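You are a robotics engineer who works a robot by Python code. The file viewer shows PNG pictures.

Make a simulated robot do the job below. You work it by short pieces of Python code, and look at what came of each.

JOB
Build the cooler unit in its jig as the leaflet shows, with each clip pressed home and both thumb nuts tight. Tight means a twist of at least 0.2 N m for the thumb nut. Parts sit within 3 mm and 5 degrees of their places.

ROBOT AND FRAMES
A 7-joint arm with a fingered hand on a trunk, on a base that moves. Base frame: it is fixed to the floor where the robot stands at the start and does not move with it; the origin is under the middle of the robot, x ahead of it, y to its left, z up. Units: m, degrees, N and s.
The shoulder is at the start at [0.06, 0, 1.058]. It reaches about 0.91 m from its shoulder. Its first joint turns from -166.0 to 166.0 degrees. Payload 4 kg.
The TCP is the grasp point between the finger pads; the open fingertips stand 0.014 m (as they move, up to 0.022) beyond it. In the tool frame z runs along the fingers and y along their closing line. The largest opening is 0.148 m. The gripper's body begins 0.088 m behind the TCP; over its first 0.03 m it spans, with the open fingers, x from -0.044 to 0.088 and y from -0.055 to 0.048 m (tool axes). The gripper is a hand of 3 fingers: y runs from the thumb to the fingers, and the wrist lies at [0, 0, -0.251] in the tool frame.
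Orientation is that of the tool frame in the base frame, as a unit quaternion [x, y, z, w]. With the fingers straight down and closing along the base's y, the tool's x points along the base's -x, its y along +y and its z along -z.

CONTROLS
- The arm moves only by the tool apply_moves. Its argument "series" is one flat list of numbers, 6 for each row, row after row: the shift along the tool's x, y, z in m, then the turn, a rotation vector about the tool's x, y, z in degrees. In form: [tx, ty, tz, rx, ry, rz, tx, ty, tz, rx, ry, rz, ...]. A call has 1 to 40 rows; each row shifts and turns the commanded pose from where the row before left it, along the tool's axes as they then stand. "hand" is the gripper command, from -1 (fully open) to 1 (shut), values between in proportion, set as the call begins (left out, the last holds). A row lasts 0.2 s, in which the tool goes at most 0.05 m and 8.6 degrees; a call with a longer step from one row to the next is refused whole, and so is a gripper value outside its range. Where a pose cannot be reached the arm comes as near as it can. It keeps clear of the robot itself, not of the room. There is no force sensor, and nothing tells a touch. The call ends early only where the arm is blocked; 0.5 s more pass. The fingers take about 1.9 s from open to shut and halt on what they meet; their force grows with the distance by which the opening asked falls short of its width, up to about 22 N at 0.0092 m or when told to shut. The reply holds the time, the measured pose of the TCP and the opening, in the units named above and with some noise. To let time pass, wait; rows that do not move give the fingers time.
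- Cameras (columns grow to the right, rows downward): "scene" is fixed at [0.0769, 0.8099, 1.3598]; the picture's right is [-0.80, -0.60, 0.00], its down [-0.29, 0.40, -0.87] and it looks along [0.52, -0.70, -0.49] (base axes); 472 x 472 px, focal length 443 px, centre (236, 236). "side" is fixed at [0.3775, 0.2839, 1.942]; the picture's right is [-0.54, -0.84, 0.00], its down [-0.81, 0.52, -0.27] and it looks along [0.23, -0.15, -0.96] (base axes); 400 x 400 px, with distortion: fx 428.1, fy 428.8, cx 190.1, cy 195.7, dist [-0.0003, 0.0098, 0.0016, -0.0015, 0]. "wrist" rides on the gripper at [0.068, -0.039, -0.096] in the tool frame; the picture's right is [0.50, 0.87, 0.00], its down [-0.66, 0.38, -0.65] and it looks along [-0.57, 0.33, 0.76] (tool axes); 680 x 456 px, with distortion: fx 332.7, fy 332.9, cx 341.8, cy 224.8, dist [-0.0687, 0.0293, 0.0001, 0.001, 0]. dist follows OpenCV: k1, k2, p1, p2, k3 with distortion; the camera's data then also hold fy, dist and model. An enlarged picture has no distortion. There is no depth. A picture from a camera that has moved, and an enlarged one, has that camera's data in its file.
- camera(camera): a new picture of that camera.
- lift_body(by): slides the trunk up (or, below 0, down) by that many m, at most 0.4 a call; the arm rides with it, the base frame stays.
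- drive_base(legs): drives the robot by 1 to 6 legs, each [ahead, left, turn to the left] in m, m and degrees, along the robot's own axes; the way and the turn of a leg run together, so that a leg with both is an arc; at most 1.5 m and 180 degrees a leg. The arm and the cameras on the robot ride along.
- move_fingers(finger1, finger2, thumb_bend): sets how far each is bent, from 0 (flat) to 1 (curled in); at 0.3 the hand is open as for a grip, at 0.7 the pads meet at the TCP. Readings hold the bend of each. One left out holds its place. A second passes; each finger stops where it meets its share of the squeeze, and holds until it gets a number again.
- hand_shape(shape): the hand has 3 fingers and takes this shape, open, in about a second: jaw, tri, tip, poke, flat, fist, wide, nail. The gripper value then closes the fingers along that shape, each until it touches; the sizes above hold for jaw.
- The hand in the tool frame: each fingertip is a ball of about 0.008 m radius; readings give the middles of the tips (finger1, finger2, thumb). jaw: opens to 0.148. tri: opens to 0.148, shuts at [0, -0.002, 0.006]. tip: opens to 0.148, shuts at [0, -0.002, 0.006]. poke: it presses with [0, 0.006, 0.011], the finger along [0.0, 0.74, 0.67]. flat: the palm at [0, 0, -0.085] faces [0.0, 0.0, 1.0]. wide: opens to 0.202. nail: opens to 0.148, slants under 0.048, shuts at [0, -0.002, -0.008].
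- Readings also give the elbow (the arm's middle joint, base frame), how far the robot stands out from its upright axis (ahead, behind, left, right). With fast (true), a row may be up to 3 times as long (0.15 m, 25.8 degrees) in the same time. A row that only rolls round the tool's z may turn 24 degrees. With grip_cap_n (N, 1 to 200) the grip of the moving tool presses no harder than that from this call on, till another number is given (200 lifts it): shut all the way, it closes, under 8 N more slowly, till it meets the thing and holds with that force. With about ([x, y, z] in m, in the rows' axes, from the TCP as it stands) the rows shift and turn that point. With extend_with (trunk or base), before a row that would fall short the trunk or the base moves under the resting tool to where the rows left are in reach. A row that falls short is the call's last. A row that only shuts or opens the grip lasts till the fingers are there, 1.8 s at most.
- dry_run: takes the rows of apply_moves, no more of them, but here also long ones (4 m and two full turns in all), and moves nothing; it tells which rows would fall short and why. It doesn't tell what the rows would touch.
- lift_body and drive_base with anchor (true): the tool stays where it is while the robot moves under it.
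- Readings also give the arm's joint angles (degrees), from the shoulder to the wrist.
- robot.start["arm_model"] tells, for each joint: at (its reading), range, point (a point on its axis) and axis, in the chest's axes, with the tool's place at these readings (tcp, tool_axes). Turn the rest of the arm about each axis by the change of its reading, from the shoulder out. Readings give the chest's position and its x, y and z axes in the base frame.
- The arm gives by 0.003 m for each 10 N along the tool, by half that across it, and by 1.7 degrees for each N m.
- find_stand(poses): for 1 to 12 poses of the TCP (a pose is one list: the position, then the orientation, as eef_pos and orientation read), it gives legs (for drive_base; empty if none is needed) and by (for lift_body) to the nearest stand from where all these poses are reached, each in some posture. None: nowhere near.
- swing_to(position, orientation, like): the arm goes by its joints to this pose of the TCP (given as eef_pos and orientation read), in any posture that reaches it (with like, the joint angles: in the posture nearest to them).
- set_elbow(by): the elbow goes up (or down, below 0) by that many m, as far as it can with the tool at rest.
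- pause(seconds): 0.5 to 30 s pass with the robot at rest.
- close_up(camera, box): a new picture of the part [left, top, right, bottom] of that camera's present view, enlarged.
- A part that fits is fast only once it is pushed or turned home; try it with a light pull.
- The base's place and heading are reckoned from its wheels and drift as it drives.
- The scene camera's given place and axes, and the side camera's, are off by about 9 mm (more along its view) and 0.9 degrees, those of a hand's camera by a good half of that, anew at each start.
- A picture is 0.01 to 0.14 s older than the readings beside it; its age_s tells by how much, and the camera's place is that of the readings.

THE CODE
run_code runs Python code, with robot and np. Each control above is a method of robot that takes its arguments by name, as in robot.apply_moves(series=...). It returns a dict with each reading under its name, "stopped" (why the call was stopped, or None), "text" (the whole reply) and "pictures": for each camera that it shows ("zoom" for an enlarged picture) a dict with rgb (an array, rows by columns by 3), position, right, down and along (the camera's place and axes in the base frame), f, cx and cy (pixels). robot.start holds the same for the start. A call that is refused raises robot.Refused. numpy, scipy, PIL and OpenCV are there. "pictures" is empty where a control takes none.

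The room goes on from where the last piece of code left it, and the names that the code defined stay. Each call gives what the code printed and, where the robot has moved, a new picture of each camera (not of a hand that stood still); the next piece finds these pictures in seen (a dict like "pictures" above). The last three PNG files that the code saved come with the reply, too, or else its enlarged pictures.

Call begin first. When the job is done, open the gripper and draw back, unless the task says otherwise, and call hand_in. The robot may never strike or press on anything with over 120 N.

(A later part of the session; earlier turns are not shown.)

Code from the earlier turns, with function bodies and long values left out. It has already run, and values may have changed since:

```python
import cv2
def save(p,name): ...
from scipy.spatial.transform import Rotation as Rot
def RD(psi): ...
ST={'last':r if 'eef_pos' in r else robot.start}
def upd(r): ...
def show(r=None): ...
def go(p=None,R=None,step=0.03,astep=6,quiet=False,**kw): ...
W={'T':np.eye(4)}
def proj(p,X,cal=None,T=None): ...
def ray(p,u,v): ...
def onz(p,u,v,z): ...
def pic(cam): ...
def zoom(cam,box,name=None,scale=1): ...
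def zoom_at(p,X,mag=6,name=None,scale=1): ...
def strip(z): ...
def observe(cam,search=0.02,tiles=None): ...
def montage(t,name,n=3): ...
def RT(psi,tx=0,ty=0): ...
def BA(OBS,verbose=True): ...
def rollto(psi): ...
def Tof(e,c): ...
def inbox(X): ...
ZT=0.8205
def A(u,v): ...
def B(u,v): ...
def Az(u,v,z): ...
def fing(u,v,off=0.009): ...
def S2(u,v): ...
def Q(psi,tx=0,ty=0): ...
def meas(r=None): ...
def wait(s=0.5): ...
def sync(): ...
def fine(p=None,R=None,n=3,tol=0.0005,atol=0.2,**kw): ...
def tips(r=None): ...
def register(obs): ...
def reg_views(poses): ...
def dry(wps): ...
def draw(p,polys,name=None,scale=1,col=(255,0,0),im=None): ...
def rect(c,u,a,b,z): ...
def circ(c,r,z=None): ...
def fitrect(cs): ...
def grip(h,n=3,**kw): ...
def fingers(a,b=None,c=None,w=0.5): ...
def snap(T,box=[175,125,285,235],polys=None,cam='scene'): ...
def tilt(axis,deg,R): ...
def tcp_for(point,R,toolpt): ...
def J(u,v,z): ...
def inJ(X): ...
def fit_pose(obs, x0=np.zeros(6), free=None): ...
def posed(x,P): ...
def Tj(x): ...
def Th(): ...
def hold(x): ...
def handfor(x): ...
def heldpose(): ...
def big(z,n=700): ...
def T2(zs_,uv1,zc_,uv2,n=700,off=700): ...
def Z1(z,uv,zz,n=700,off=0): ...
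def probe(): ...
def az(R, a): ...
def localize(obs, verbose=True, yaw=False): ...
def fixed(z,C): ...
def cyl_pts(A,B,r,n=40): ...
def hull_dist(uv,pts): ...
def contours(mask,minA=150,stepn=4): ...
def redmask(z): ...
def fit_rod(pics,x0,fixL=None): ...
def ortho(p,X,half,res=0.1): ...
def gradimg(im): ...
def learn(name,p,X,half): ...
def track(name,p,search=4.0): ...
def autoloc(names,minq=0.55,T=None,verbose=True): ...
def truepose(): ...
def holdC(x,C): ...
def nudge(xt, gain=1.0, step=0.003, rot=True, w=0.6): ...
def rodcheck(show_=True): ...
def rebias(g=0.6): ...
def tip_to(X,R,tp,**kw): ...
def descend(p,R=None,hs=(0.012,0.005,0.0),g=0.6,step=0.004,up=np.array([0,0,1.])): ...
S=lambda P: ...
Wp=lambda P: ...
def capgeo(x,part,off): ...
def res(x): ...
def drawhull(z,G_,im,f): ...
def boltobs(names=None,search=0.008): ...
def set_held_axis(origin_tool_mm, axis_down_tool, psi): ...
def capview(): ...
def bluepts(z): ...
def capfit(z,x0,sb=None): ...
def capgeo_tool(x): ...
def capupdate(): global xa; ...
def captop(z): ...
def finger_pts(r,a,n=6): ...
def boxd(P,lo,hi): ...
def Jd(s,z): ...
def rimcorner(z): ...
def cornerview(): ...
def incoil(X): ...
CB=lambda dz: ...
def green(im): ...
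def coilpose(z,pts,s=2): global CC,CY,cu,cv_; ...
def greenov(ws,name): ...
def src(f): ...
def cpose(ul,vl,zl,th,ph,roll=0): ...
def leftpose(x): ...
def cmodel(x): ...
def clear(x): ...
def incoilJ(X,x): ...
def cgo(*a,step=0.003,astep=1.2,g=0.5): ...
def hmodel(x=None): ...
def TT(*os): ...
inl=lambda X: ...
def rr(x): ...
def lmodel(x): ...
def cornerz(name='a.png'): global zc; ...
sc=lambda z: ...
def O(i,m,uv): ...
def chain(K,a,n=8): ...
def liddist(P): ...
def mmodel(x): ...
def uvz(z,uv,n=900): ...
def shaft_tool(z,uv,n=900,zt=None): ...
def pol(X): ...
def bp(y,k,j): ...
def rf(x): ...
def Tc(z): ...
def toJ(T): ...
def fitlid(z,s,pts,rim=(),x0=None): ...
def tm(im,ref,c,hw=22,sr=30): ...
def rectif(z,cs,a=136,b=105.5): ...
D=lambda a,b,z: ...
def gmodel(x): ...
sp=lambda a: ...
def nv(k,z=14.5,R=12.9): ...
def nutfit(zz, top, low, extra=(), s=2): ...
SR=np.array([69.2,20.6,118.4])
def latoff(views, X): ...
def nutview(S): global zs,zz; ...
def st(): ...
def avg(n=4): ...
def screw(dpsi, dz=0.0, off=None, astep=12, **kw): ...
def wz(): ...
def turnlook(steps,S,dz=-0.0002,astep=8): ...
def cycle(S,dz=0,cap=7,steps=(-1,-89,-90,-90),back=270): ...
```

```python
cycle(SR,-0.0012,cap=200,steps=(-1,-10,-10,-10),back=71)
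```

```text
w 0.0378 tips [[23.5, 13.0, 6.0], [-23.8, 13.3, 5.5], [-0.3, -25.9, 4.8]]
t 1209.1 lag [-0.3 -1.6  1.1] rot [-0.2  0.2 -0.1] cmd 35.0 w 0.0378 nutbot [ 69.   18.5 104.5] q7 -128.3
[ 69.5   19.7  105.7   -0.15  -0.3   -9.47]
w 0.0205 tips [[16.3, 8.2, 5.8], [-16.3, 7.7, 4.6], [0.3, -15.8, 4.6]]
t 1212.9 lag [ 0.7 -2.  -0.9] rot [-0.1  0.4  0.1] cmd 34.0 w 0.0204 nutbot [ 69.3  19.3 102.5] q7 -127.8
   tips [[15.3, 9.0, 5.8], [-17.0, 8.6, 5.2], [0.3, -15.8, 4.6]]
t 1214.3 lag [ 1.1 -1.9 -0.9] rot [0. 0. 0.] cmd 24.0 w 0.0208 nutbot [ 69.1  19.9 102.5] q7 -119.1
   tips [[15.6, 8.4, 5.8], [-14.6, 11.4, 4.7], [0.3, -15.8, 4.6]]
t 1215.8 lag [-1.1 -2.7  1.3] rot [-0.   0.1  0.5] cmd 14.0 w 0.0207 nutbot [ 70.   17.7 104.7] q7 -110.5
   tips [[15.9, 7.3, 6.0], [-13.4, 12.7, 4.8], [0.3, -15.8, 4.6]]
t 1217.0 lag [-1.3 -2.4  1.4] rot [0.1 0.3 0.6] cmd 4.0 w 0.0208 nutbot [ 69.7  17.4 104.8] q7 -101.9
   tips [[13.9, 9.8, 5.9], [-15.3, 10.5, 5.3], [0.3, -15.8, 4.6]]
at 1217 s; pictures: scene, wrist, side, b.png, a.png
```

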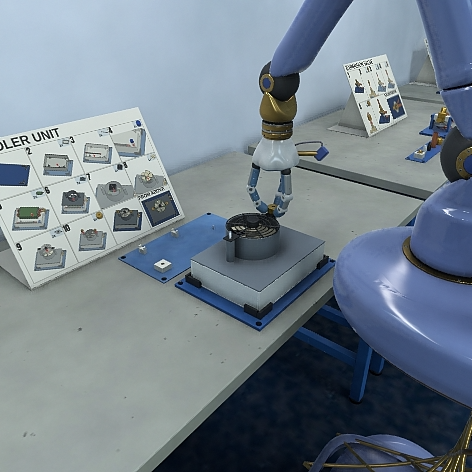

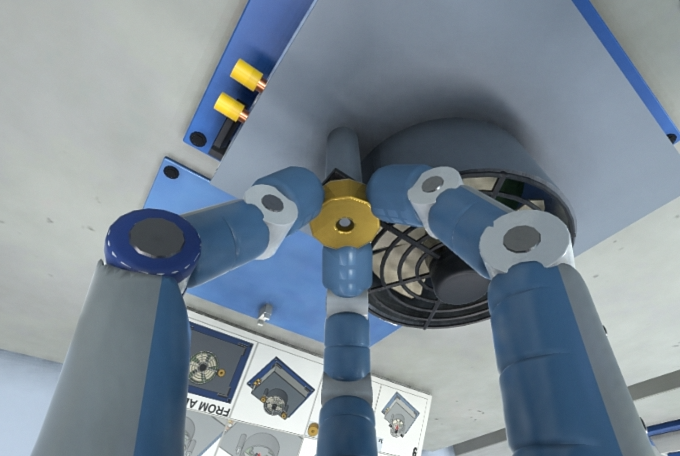

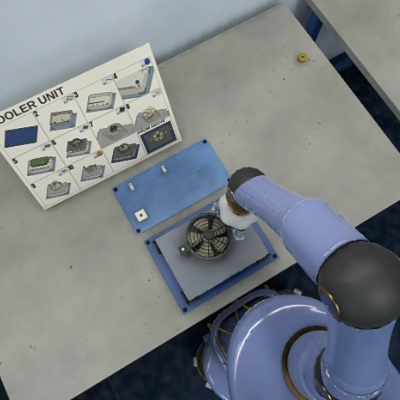

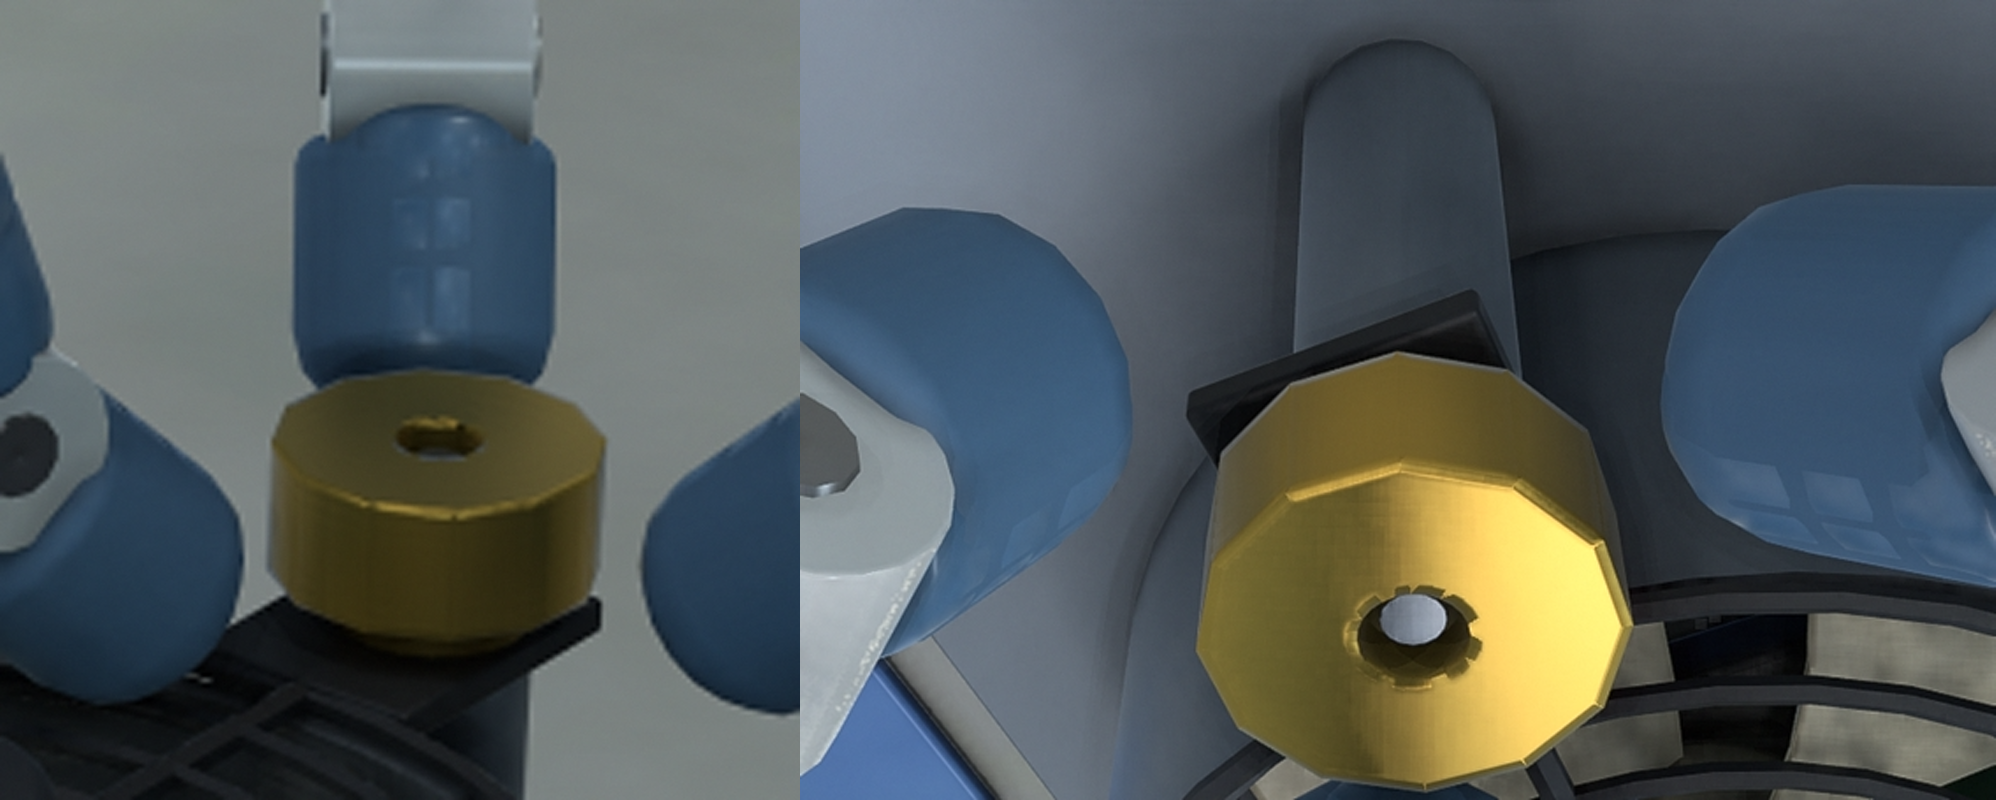

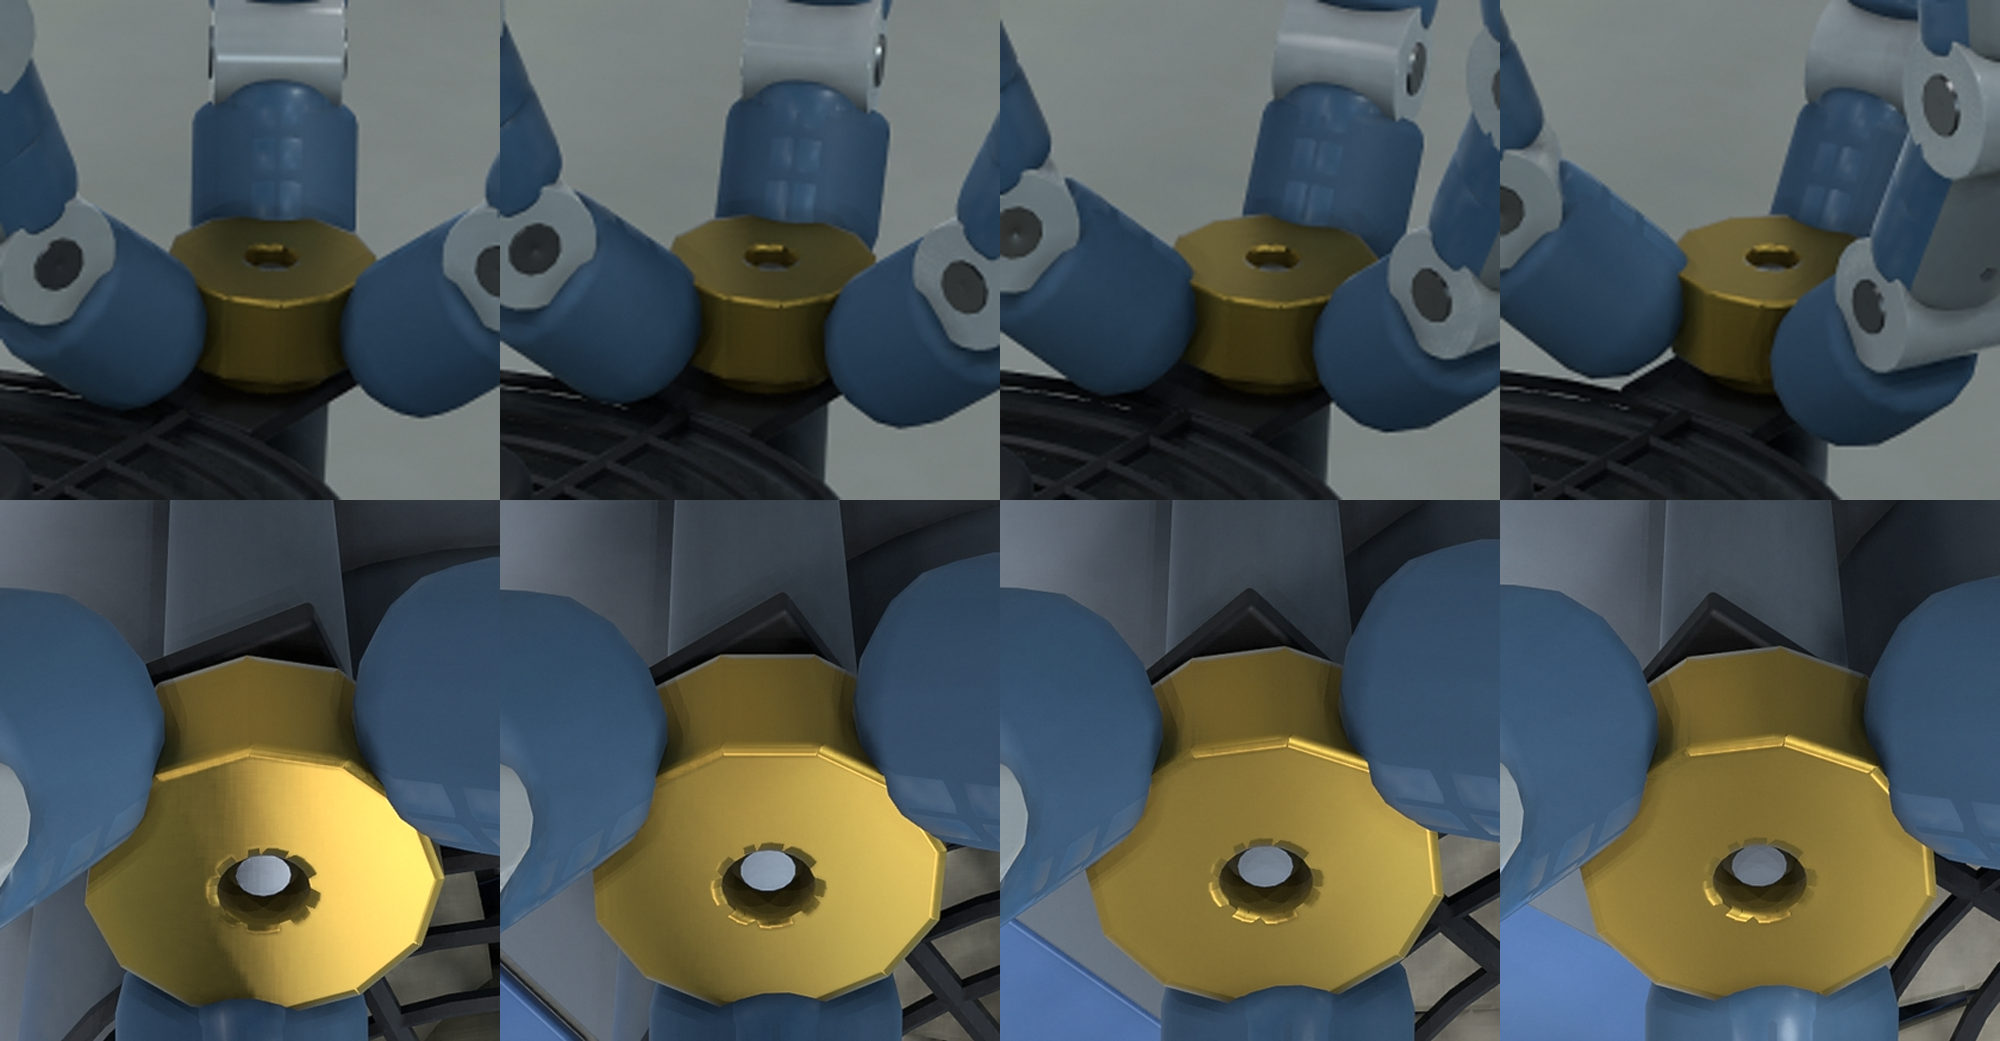

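```python
turnlook((-8,-8,-8,-8),SR,dz=0,astep=4)
```

```text
t 1218.3 lag [-1.3 -2.6  1.5] rot [-0.1  0.1  0.6] cmd -4.0 w 0.0207 nutbot [ 69.9  17.5 104.9] q7 -94.4
   tips [[14.5, 11.8, 6.3], [-15.6, 10.2, 5.3], [-0.2, -16.7, 5.0]]
t 1219.7 lag [ 0.1 -1.3  0.7] rot [-0.3  0.3  0.6] cmd -12.0 w 0.0205 nutbot [ 68.7  18.8 104.1] q7 -87.2
   tips [[13.6, 10.3, 6.2], [-16.1, 8.9, 4.9], [-0.2, -16.7, 5.0]]
t 1221.0 lag [ 0.5 -1.3  0.9] rot [-0.1  0.   0.6] cmd -20.0 w 0.0205 nutbot [ 68.6  19.2 104.3] q7 -80.3
   tips [[14.7, 8.9, 6.4], [-14.2, 9.0, 4.5], [-0.2, -16.7, 5.0]]
t 1222.1 lag [-0.9 -0.8  1.4] rot [-0.1  0.   0.8] cmd -28.0 w 0.0206 nutbot [ 68.1  17.8 104.8] q7 -73.3
   tips [[12.4, 7.6, 4.8], [-15.8, 9.8, 6.1], [-0.2, -16.7, 5.0]]
at 1222 s; pictures: scene, wrist, side, a.png
```

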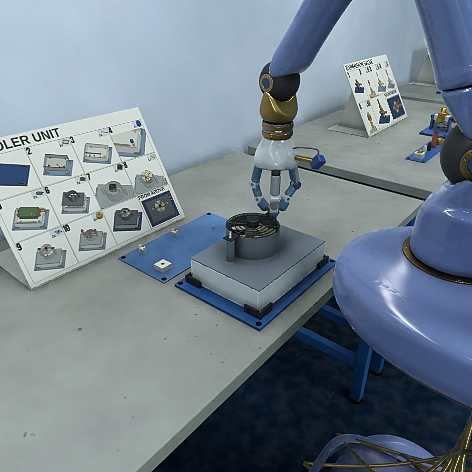

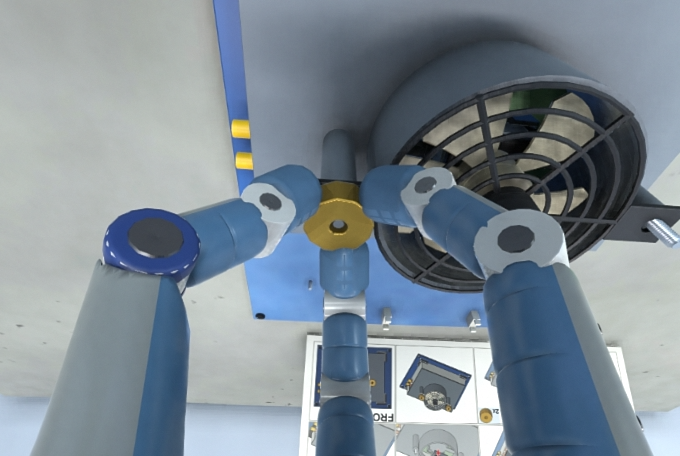

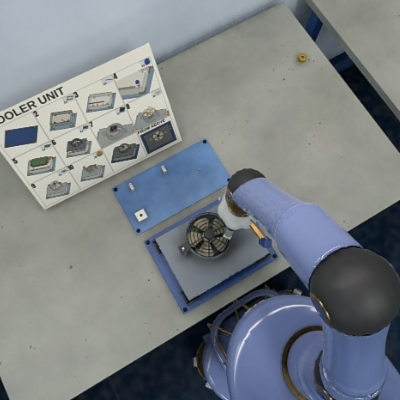

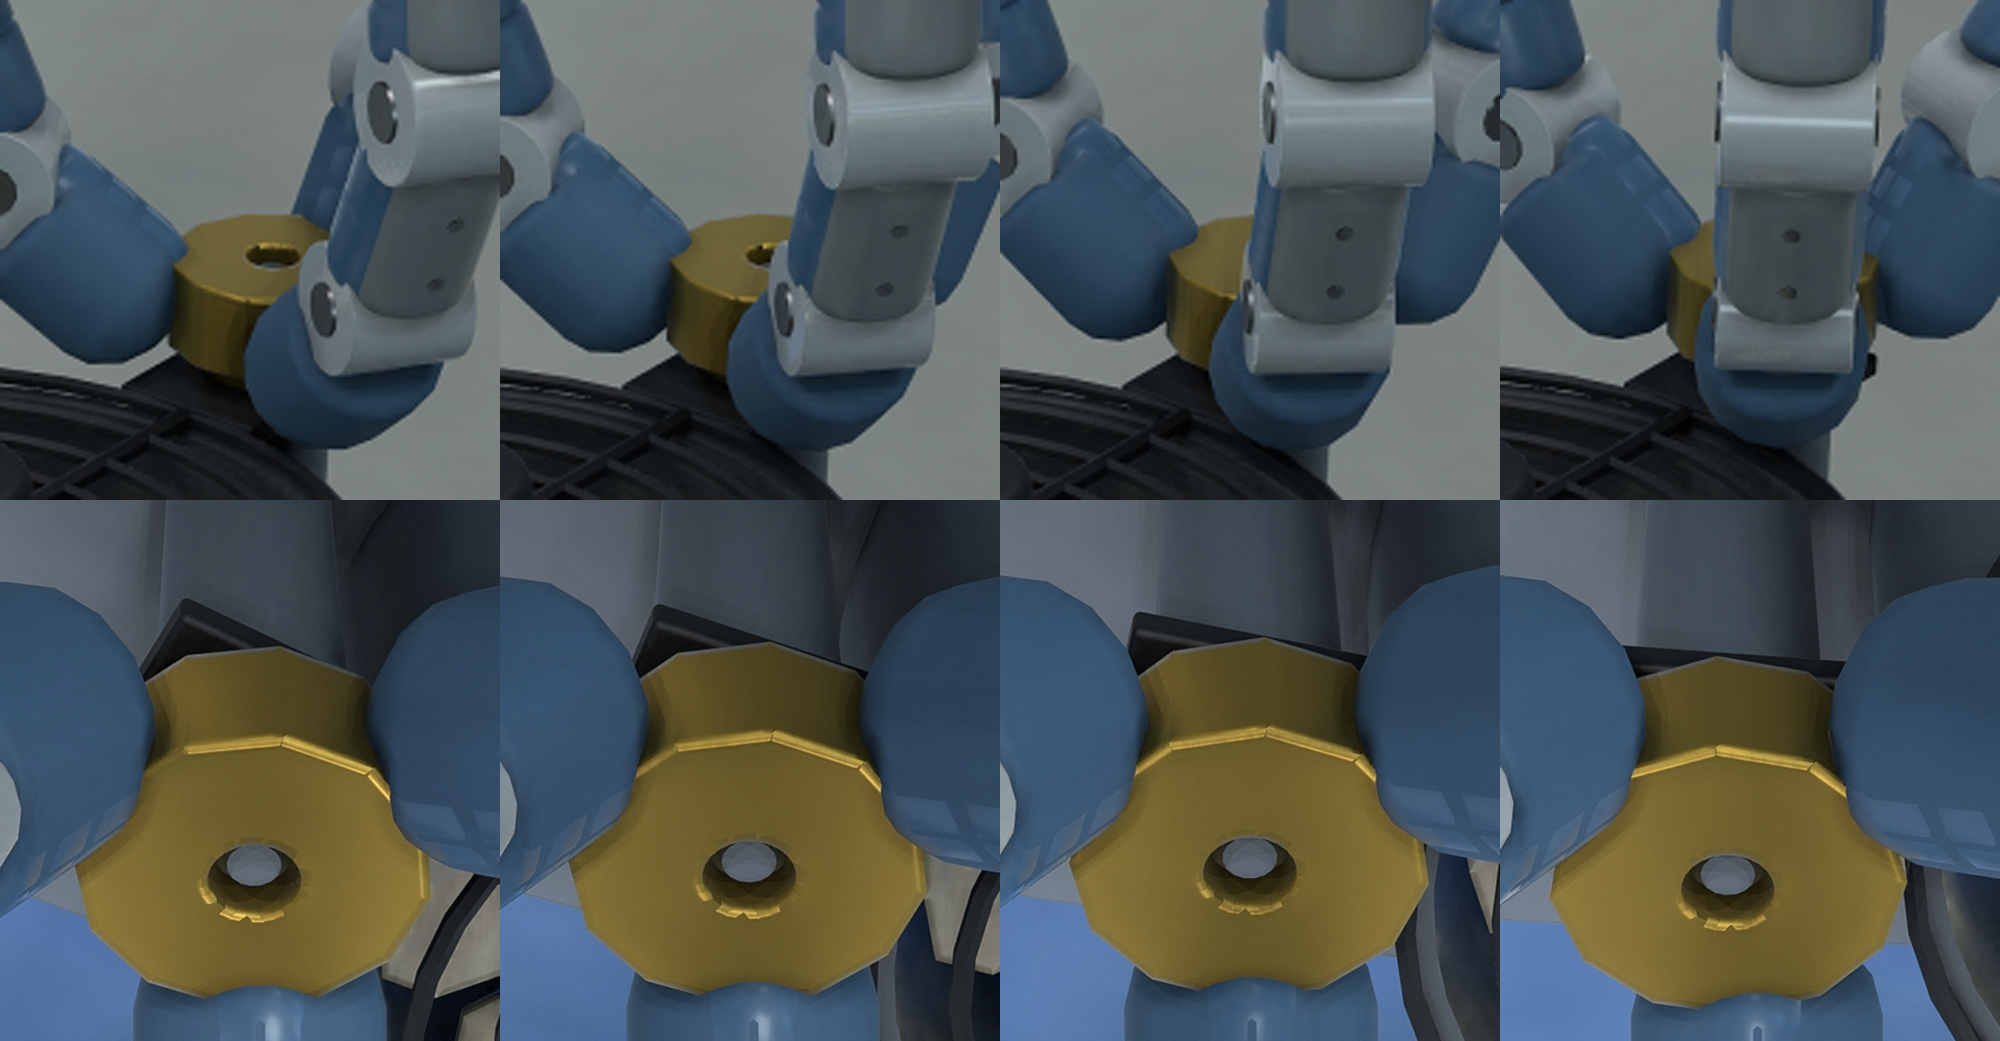

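```python
A=pic('wrist');qa=ST['last']['joint angles']
grip(0.5,grip_cap_n=7);avg(1)
B=pic('wrist');qb=ST['last']['joint angles'];print(qa,qb)
def relyaw(A,B):
    g0=cv2.cvtColor(A['rgb'],cv2.COLOR_RGB2GRAY);g1=cv2.cvtColor(B['rgb'],cv2.COLOR_RGB2GRAY)
    m=np.full(g0.shape,255,np.uint8);m[150:,0:300]=0;m[150:,470:660]=0;m[140:300,200:480]=0;m[230:,300:385]=0
    p0=cv2.goodFeaturesToTrack(g0,200,0.01,6,mask=m);p1,s,e=cv2.calcOpticalFlowPyrLK(g0,g1,p0,None,winSize=(15,15))
    ok=s.ravel()==1;return p0[ok,0],p1[ok,0]
p0,p1=relyaw(A,B);print(len(p0))
save(np.hstack([A['rgb'],B['rgb']]),'a.png')
for a,b in list(zip(p0,p1))[:25]:print(a,(b-a).round(2))
```

```text
w 0.0384 tips [[22.9, 12.9, 5.2], [-22.5, 14.4, 6.0], [-1.0, -26.5, 6.0]]
t 1225.1 lag [-1.6 -1.7  2.7] rot [-0.1  0.1 -0.1] cmd -28.0 w 0.0384 nutbot [ 69.   17.2 106.1] q7 -72.7
[-5.1, 20.1, -11.3, 126.1, 6.7, 34.5, -73.3] [-5.1, 20.0, -11.5, 126.0, 6.8, 34.7, -72.7]
106
[390. 407.] [ 5.04 -1.16]
[385. 418.] [ 4.99 -1.29]
[391. 418.] [ 5.07 -1.37]
[400. 386.] [ 4.55 -1.1 ]
[390. 349.] [ 4.48 -1.2 ]
[418. 354.] [ 4.4  -1.45]
[540. 130.] [ 3.37 -4.23]
[451. 411.] [ 5.1  -1.33]
[406. 390.] [ 4.56 -1.15]
[390. 321.] [ 4.24 -1.16]
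[488. 115.] [ 2.88 -3.58]
[480. 127.] [ 2.67 -3.35]
[492. 136.] [ 3.39 -3.85]
[552. 106.] [ 3.63 -4.7 ]
[475. 105.] [ 2.61 -3.32]
[438. 400.] [ 4.76 -1.49]
[670. 227.] [ 9.56 -1.61]
[478. 119.] [ 2.82 -3.55]
[498. 143.] [ 3.18 -3.69]
[409. 380.] [ 4.63 -1.34]
[672. 242.] [ 6.26 -4.49]
[482. 140.] [ 2.73 -3.43]
[443. 396.] [ 4.95 -1.43]
[484. 148.] [ 3.04 -3.38]
[250. 139.] [ 3.09 -0.21]
at 1225 s; pictures: scene, wrist, side, a.png
```

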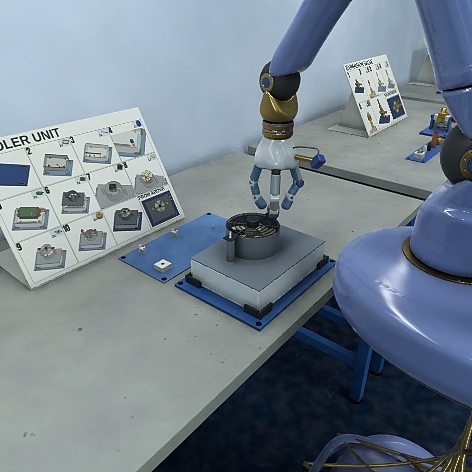

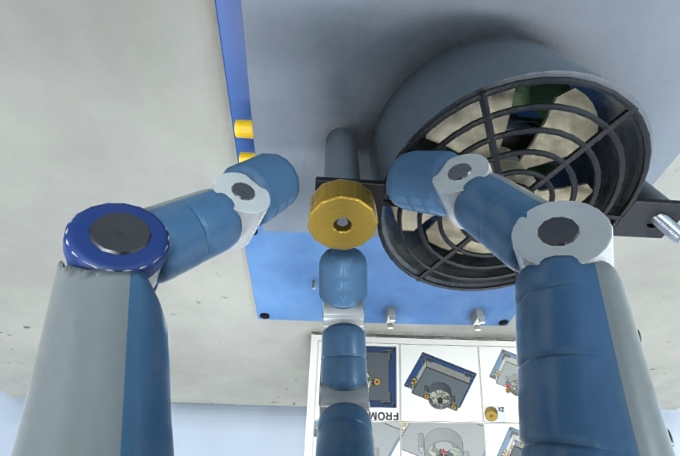

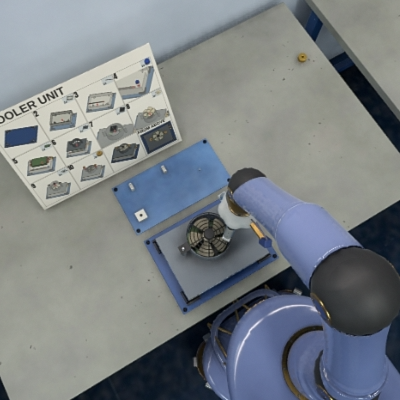

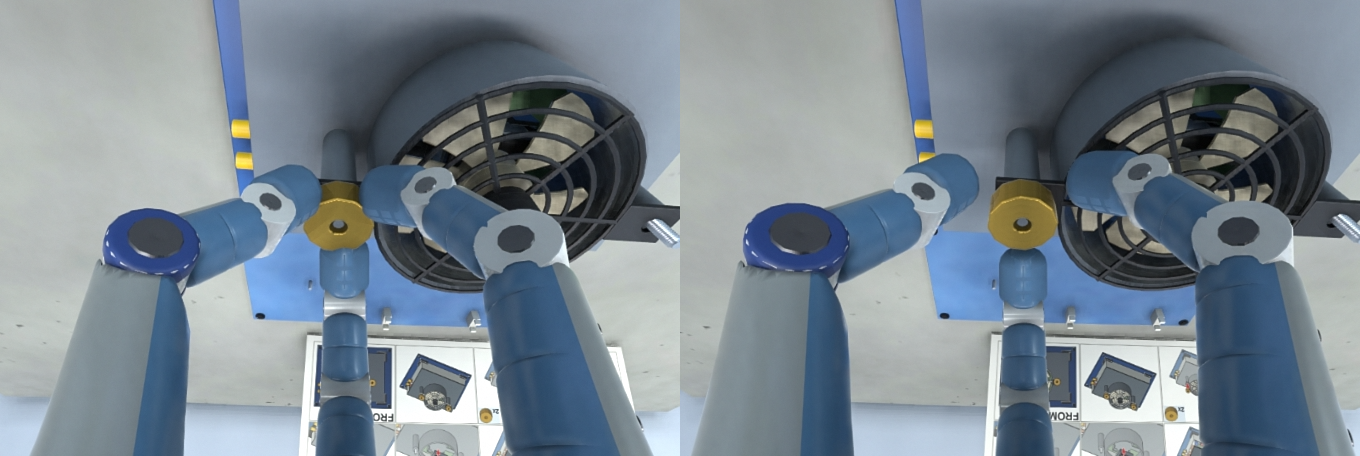

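```python
go(ST['p']+[0,0,0.07],step=0.015)
ps=pic('scene');pd_=pic('side')
z1=zoom('scene',[236,236,472,472]);z2=zoom('side',[180,200,400,400]);z3=zoom('side',[270,25,335,90])
save(np.hstack([cv2.resize(z['rgb'],(660,660),interpolation=cv2.INTER_CUBIC) for z in (z1,z2,z3)]),'a.png')
print(W['T'])
```

```text
t 1226.4 pos [0.5217 0.0697 1.0205] yaw -28.1 err mm [ 0.1 -2.2  2. ] deg [-0.2  0.1 -0.1] w 0.0384 q [-6.3, 11.2, -12.5, 122.1, 3.2, 47.0, -69.7]
[[ 1.     -0.      0.      0.001 ]
 [ 0.      1.      0.     -0.0006]
 [ 0.      0.      1.      0.    ]
 [ 0.      0.      0.      1.    ]]
at 1226 s; pictures: scene, wrist, side, a.png
```

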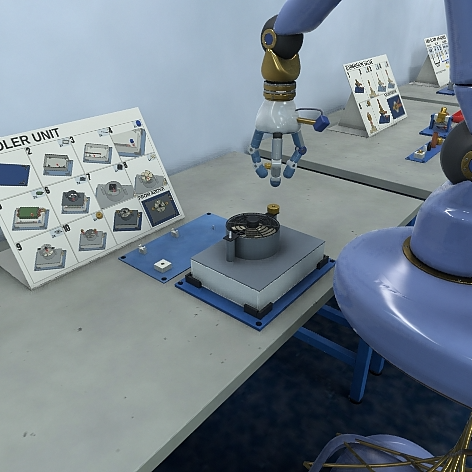

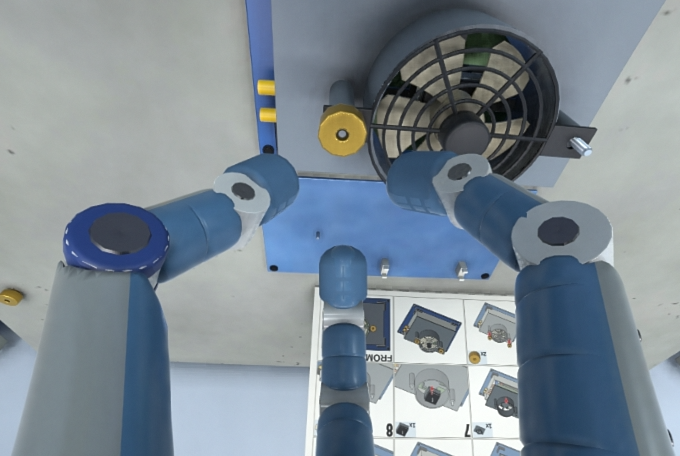

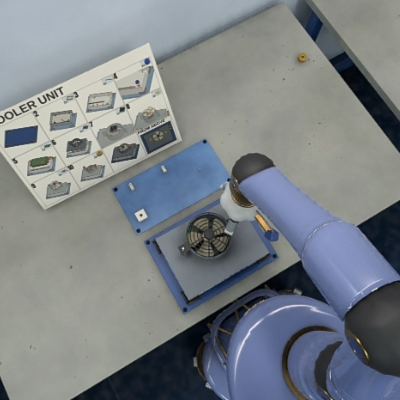

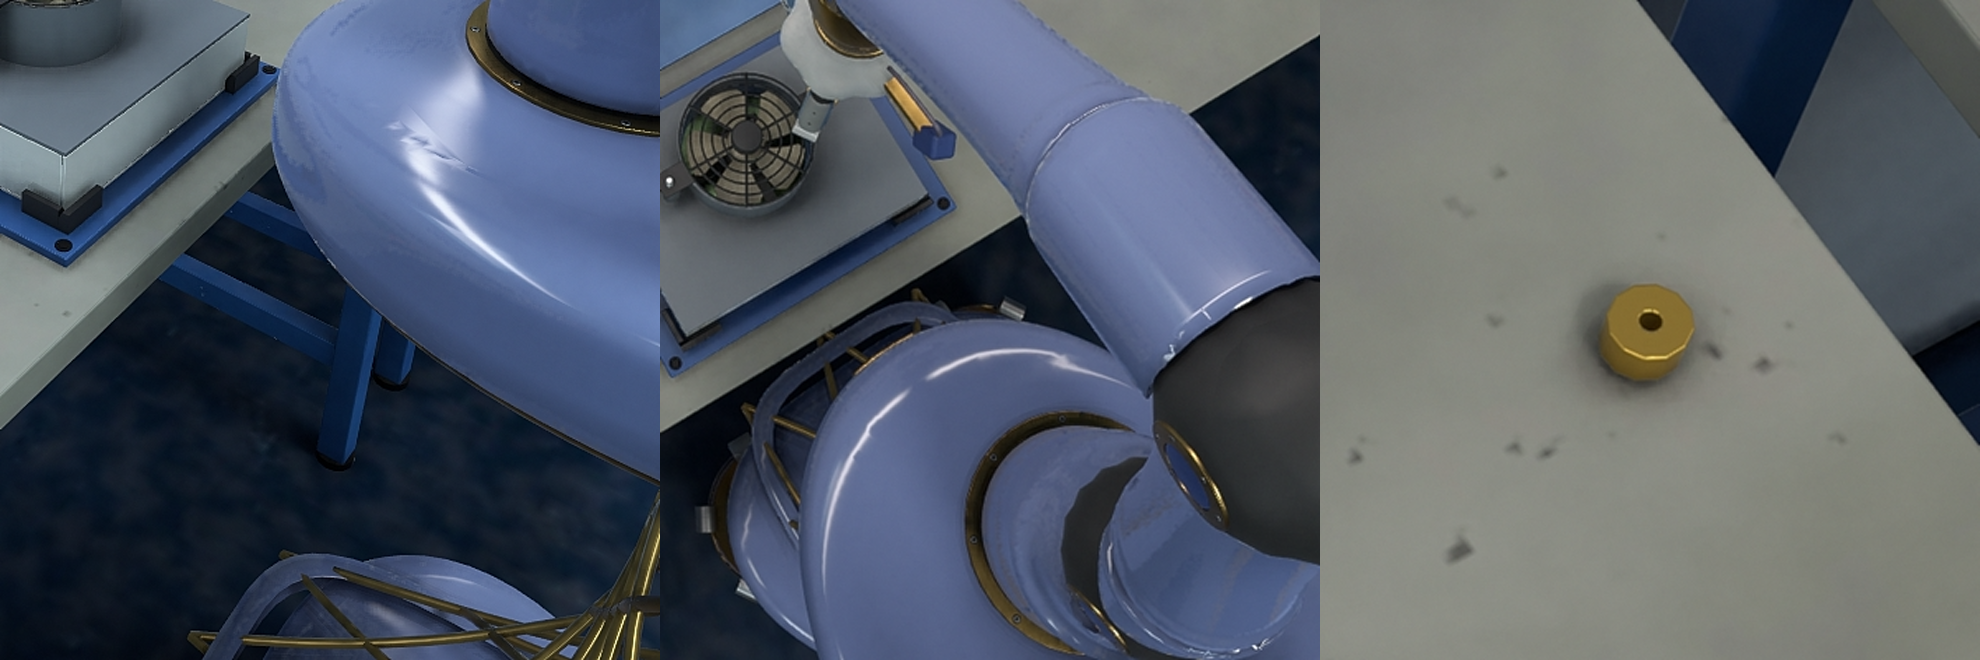

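```python
s=660/400
for uv in [(660,430),(1025,222),(1195,112),(1320,35)]:
    print('edge',onz(z2,(uv[0]-660)/s,uv[1]/s,ZT))
s1=660/472
print('leg foot',onz(z1,335/s1,462/s1,0.01),onz(z1,391/s1,383/s1,0.01))
for uv in [(1012,305),(918,293),(745,408),(700,518),(745,590)]:
    print('base',[onz(z2,(uv[0]-660)/s,uv[1]/s,h).round(3)[:2] for h in (0.05,0.3)])
for uv in [(280,555),(190,635)]:print('base scene',[onz(z1,uv[0]/s1,uv[1]/s1,h).round(3)[:2] for h in (0.1,0.2,0.3,0.35)])
N2=onz(z3,(1651-1320)/s,320/s,0.835);print('nut',N2)
for uv in [(1636,0),(1980,443)]:print('right edge',onz(z3,(uv[0]-1320)/s,uv[1]/s,ZT))
def quat(R): return [float(x) for x in Rot.from_matrix(R).as_quat()]
# reach test by moving the target instead of the base
for dy in (0.25,0.28,0.32):
    tgt=N2+[0,dy,0.002];d=tgt[:2]-np.array([0.161,0.097]);az=np.arctan2(d[1],d[0]);ax=np.array([np.sin(az),-np.cos(az),0])
    for th in (14,17,20):
        print(dy,th,round(np.linalg.norm(d),3),end=' ');dry([(tgt+[0,0,0.1],tilt(ax,th,RD(-30))),(tgt,tilt(ax,th,RD(-30)))])
```

```text
edge [0.375  0.3178 0.8205]
edge [ 0.3521 -0.042   0.8205]
edge [ 0.3501 -0.2282  0.8205]
edge [ 0.3458 -0.3686  0.8205]
leg foot [ 0.4074 -0.3888  0.01  ] [ 0.4008 -0.5675  0.01  ]
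base [array([ 0.246, -0.177]), array([ 0.264, -0.116])]
base [array([ 0.332, -0.072]), array([ 0.339, -0.026])]
base [array([0.332, 0.226]), array([0.339, 0.233])]
base [array([0.243, 0.358]), array([0.261, 0.347])]
base [array([0.133, 0.355]), array([0.166, 0.345])]
base scene [array([ 0.382, -0.148]), array([ 0.358, -0.073]), array([0.333, 0.003]), array([0.321, 0.04 ])]
base scene [array([0.416, 0.   ]), array([0.389, 0.064]), array([0.362, 0.127]), array([0.348, 0.159])]
nut [ 0.8426 -0.4036  0.835 ]
right edge [ 0.9418 -0.4758  0.8205]
right edge [ 0.7631 -0.4696  0.8205]
0.25 14 0.726 would fall short: row 5, 6 (row 5: the arm is stretched; short by 0.004 m and 0.0 degrees; the last pose is in reach with the trunk moved by -0.05 m; with extend_with the robot looks for a place from which the rows are in reach)
fingertips at the last pose, as now bent (base frame): [[0.829, -0.133, 0.828], [0.868, -0.155, 0.838], [0.829, -0.178, 0.831]]
0.25 17 0.726 every row is in reach
fingertips at the last pose, as now bent (base frame): [[0.829, -0.133, 0.827], [0.868, -0.155, 0.84], [0.829, -0.178, 0.831]]
0.25 20 0.726 every row is in reach
fingertips at the last pose, as now bent (base frame): [[0.83, -0.134, 0.826], [0.868, -0.155, 0.841], [0.83, -0.179, 0.831]]
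0.28 14 0.716 every row is in reach
fingertips at the last pose, as now bent (base frame): [[0.829, -0.103, 0.828], [0.868, -0.125, 0.838], [0.829, -0.148, 0.831]]
0.28 17 0.716 every row is in reach
fingertips at the last pose, as now bent (base frame): [[0.829, -0.103, 0.827], [0.868, -0.125, 0.84], [0.829, -0.148, 0.831]]
0.28 20 0.716 every row is in reach
fingertips at the last pose, as now bent (base frame): [[0.83, -0.103, 0.826], [0.868, -0.125, 0.841], [0.83, -0.148, 0.831]]
0.32 14 0.705 every row is in reach
fingertips at the last pose, as now bent (base frame): [[0.829, -0.063, 0.828], [0.868, -0.085, 0.838], [0.829, -0.108, 0.83]]
0.32 17 0.705 every row is in reach
fingertips at the last pose, as now bent (base frame): [[0.83, -0.063, 0.827], [0.868, -0.085, 0.84], [0.83, -0.108, 0.83]]
0.32 20 0.705 every row is in reach
fingertips at the last pose, as now bent (base frame): [[0.83, -0.063, 0.827], [0.868, -0.085, 0.841], [0.83, -0.108, 0.83]]
at 1226 s; pictures: scene, wrist, side
```

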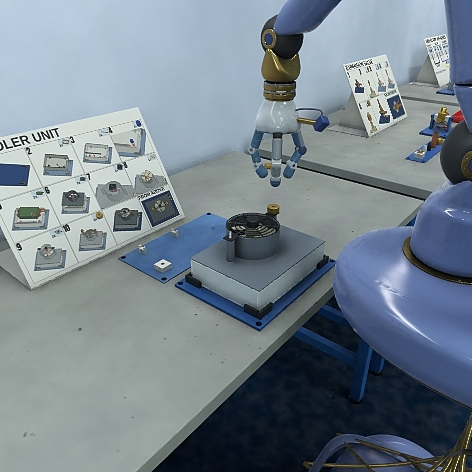

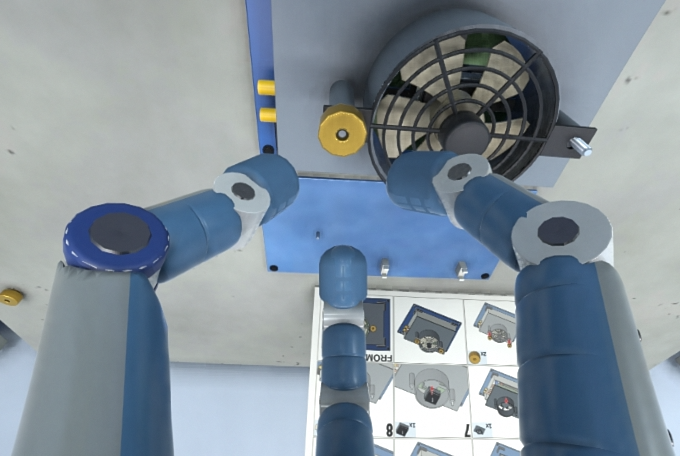

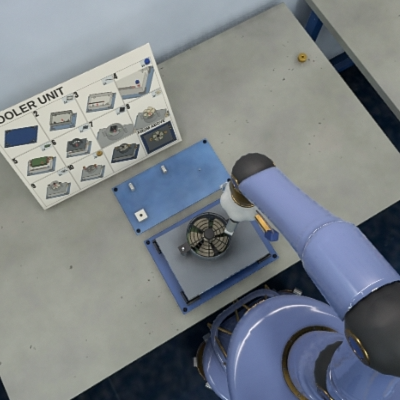

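```python
c=np.array([0.102,0.098])
for uv in [(320,20),(290,50),(275,100),(273,150),(290,205),(330,270),(385,325),(470,378),(560,432),(650,478)]:
    o,d=ray(z1,uv[0]/s1,uv[1]/s1);t=((c-o[:2])@d[:2])/(d[:2]@d[:2]);P=o+t*d
    # radius of this ray from the trunk axis at several heights
    print(uv,[(h,round(float(np.linalg.norm(onz(z1,uv[0]/s1,uv[1]/s1,h)[:2]-c)),3)) for h in (0.75,0.79,0.82,0.86,0.9,0.94,0.98)])
for uv in [(802,500),(830,400),(880,345),(960,320),(1050,330),(1120,365),(815,640)]:
    print(uv,[(h,onz(z2,(uv[0]-660)/s,uv[1]/s,h).round(3)[:2].tolist()) for h in (0.82,0.9,0.95)])
```

```text
(320, 20) [(0.75, 0.473), (0.79, 0.411), (0.82, 0.366), (0.86, 0.311), (0.9, 0.265), (0.94, 0.233), (0.98, 0.22)]
(290, 50) [(0.75, 0.43), (0.79, 0.375), (0.82, 0.336), (0.86, 0.291), (0.9, 0.257), (0.94, 0.237), (0.98, 0.236)]
(275, 100) [(0.75, 0.364), (0.79, 0.32), (0.82, 0.291), (0.86, 0.261), (0.9, 0.243), (0.94, 0.24), (0.98, 0.253)]
(273, 150) [(0.75, 0.309), (0.79, 0.276), (0.82, 0.256), (0.86, 0.24), (0.9, 0.237), (0.94, 0.247), (0.98, 0.269)]
(290, 205) [(0.75, 0.254), (0.79, 0.233), (0.82, 0.224), (0.86, 0.222), (0.9, 0.233), (0.94, 0.254), (0.98, 0.283)]
(330, 270) [(0.75, 0.197), (0.79, 0.19), (0.82, 0.193), (0.86, 0.207), (0.9, 0.23), (0.94, 0.261), (0.98, 0.296)]
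(385, 325) [(0.75, 0.15), (0.79, 0.157), (0.82, 0.17), (0.86, 0.196), (0.9, 0.228), (0.94, 0.264), (0.98, 0.302)]
(470, 378) [(0.75, 0.098), (0.79, 0.121), (0.82, 0.145), (0.86, 0.182), (0.9, 0.22), (0.94, 0.261), (0.98, 0.302)]
(560, 432) [(0.75, 0.067), (0.79, 0.107), (0.82, 0.138), (0.86, 0.179), (0.9, 0.221), (0.94, 0.263), (0.98, 0.306)]
(650, 478) [(0.75, 0.071), (0.79, 0.111), (0.82, 0.142), (0.86, 0.183), (0.9, 0.225), (0.94, 0.267), (0.98, 0.309)]
(802, 500) [(0.82, [0.266, 0.248]), (0.9, [0.274, 0.25]), (0.95, [0.28, 0.252])]
(830, 400) [(0.82, [0.319, 0.185]), (0.9, [0.324, 0.191]), (0.95, [0.326, 0.196])]
(880, 345) [(0.82, [0.334, 0.124]), (0.9, [0.337, 0.135]), (0.95, [0.339, 0.142])]
(960, 320) [(0.82, [0.315, 0.054]), (0.9, [0.319, 0.07]), (0.95, [0.322, 0.081])]
(1050, 330) [(0.82, [0.267, -0.006]), (0.9, [0.275, 0.015]), (0.95, [0.28, 0.028])]
(1120, 365) [(0.82, [0.212, -0.038]), (0.9, [0.224, -0.015]), (0.95, [0.232, -0.001])]
(815, 640) [(0.82, [0.173, 0.298]), (0.9, [0.188, 0.296]), (0.95, [0.197, 0.296])]
at 1226 s; pictures: none, as the robot has not moved
```

```python
go([0.54,0.05,1.05],-30,quiet=True);ST['psi']=-30
r=upd(robot.drive_base(legs=[[0,-0.26,0]]));print(r['text'])
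sync()
```

```text
t: 1229.7
eef_pos: [0.544, -0.2171, 1.0525]
orientation: [0.255, 0.967, 0.0, -0.002]
grip_width: 0.0384
shape: jaw
bend: [0.6, 0.6, 0.6]
fingertips: [[0.0229, 0.0129, 0.0052], [-0.0225, 0.0144, 0.006], [-0.001, -0.0265, 0.006]]
joint angles: [-4.2, 11.5, -13.6, 115.3, 3.3, 53.7, -70.8]
elbow: [0.2688, -0.1672, 1.4674]
trunk travel left (down, up): [-0.578, 0.012]
robot x, y, heading: [0.1038, -0.1689, 0.6]
stands out: [0.505, 0.348, 0.327, 0.305]
chest position: [0.1053, -0.1698, 1.1416]
chest axes: [[0.9999, 0.0119, -0.0001], [-0.0119, 0.9999, 0.0003], [0.0001, -0.0003, 1.0]]
at 1230 s; pictures: scene, wrist, side
```

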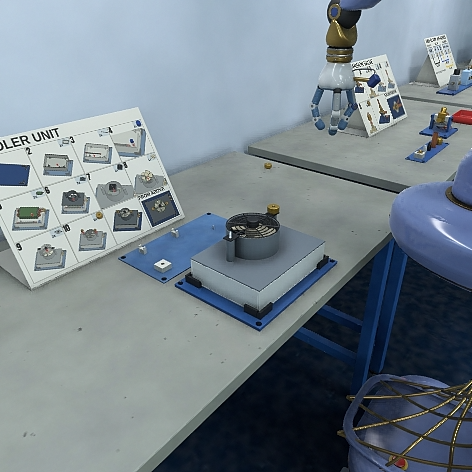

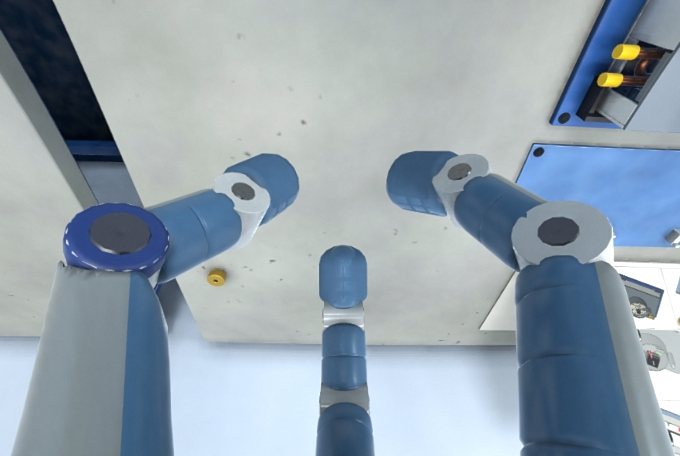

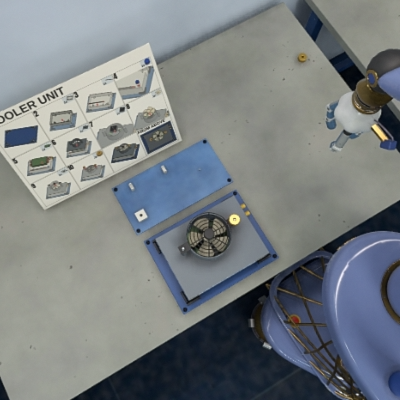

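```python
obs=reg_views([([0.58,0.05,1.04],RT(-10)),([0.66,0.03,0.99],RT(30)),([0.60,-0.03,1.0],RT(0))]);print(W['T'])
d=N2[:2]-np.array([0.165,-0.17]);az=np.degrees(np.arctan2(d[1],d[0]));print(az,np.linalg.norm(d))
AX=np.array([np.sin(np.radians(az)),-np.cos(np.radians(az)),0])
PS2=az-30   # finger2 on the far side, camera toward the robot
R2=tilt(AX,15,RD(PS2))
dry([(N2+[-0.02,0.007,0.1],R2),(N2+[0,0,0.003],R2)])
```

```text
['jFR', 'tFL', 'tNR']
['tNL', 'tFR', 'tNR']
['jFR', 'tFL', 'tFR', 'tNR']
reg mm [ 0.4255 -3.3159  0.1842] deg -0.029517961145056355 rms 0.410959436428764 10
[[ 1.      0.0005  0.      0.0004]
 [-0.0005  1.     -0.     -0.0033]
 [-0.      0.      1.      0.0002]
 [ 0.      0.      0.      1.    ]]
-19.021039267102037 0.7167372040396868
every row is in reach
fingertips at the last pose, as now bent (base frame): [[0.833, -0.373, 0.829], [0.863, -0.407, 0.839], [0.819, -0.416, 0.829]]
at 1238 s; pictures: scene, wrist, side, 2395_zoom.png, 2396_zoom.png, 2397_zoom.png
```

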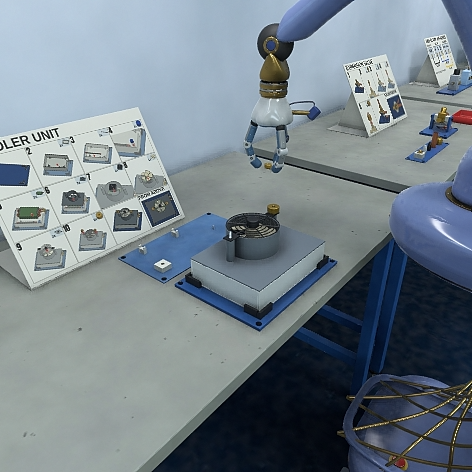

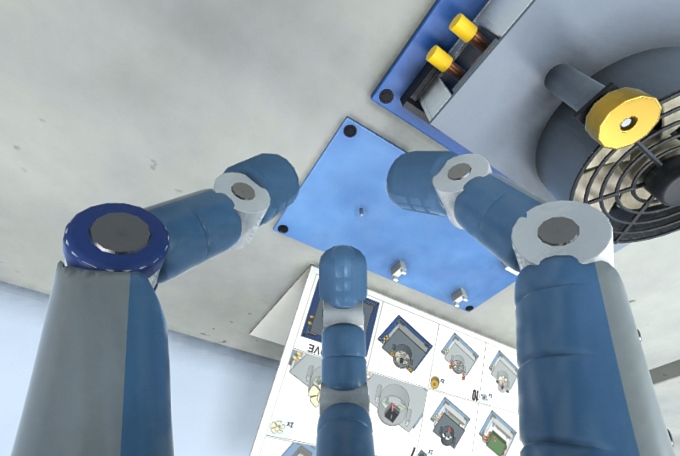

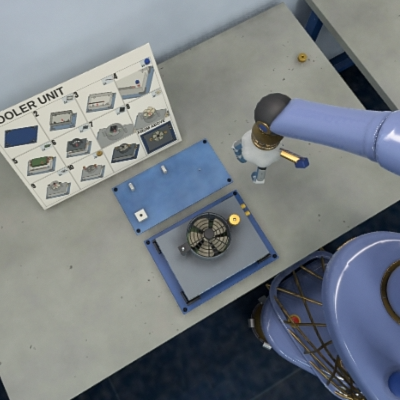

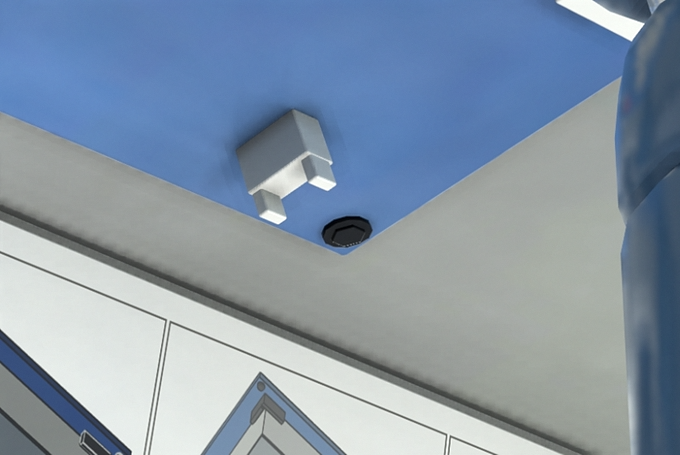

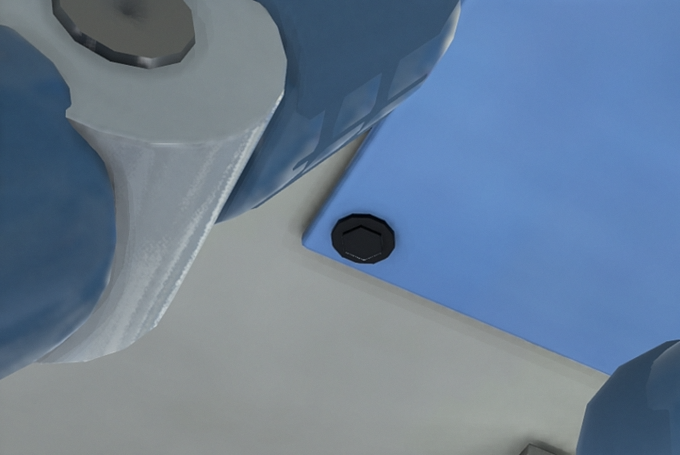

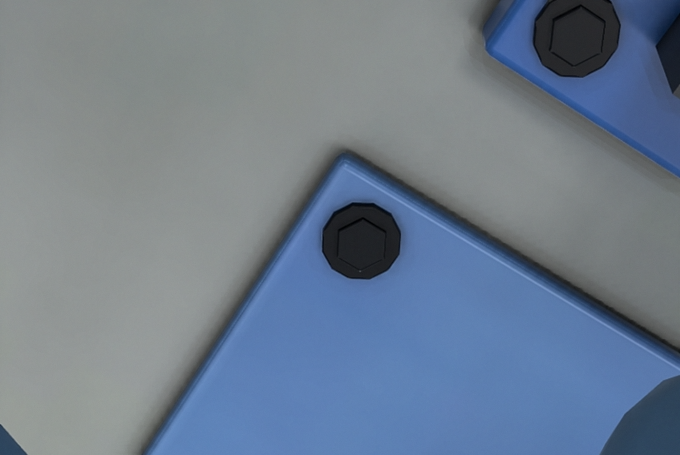

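```python
R2=tilt(AX,14,RD(PS2))
go([0.72,-0.25,0.97],R2,quiet=True);ST['psi']=PS2
go(N2+[-0.01,0.0035,0.05],R2);wait(0.8)
pw=pic('wrist');zw=zoom_at(pw,N2,6);zs=zoom_at(ps,N2+[0,0,0.01],10)
save(np.hstack([cv2.resize(zw['rgb'],None,fx=2,fy=2,interpolation=cv2.INTER_CUBIC),cv2.resize(zs['rgb'],(int(zw['rgb'].shape[0]*2),)*2,interpolation=cv2.INTER_CUBIC)]),'a.png');print(np.array(proj(zw,N2))*2)
```

```text
t 1242.1 pos [ 0.8291 -0.399   0.8834] yaw -48.2 err mm [-3.5  1.1 -1.6] deg [0.1 0.4 0.1] w 0.0384 q [16.9, 71.3, -7.9, 41.3, 8.9, 54.2, -63.3]
[682.6594 468.9941]
at 1243 s; pictures: scene, wrist, side
```

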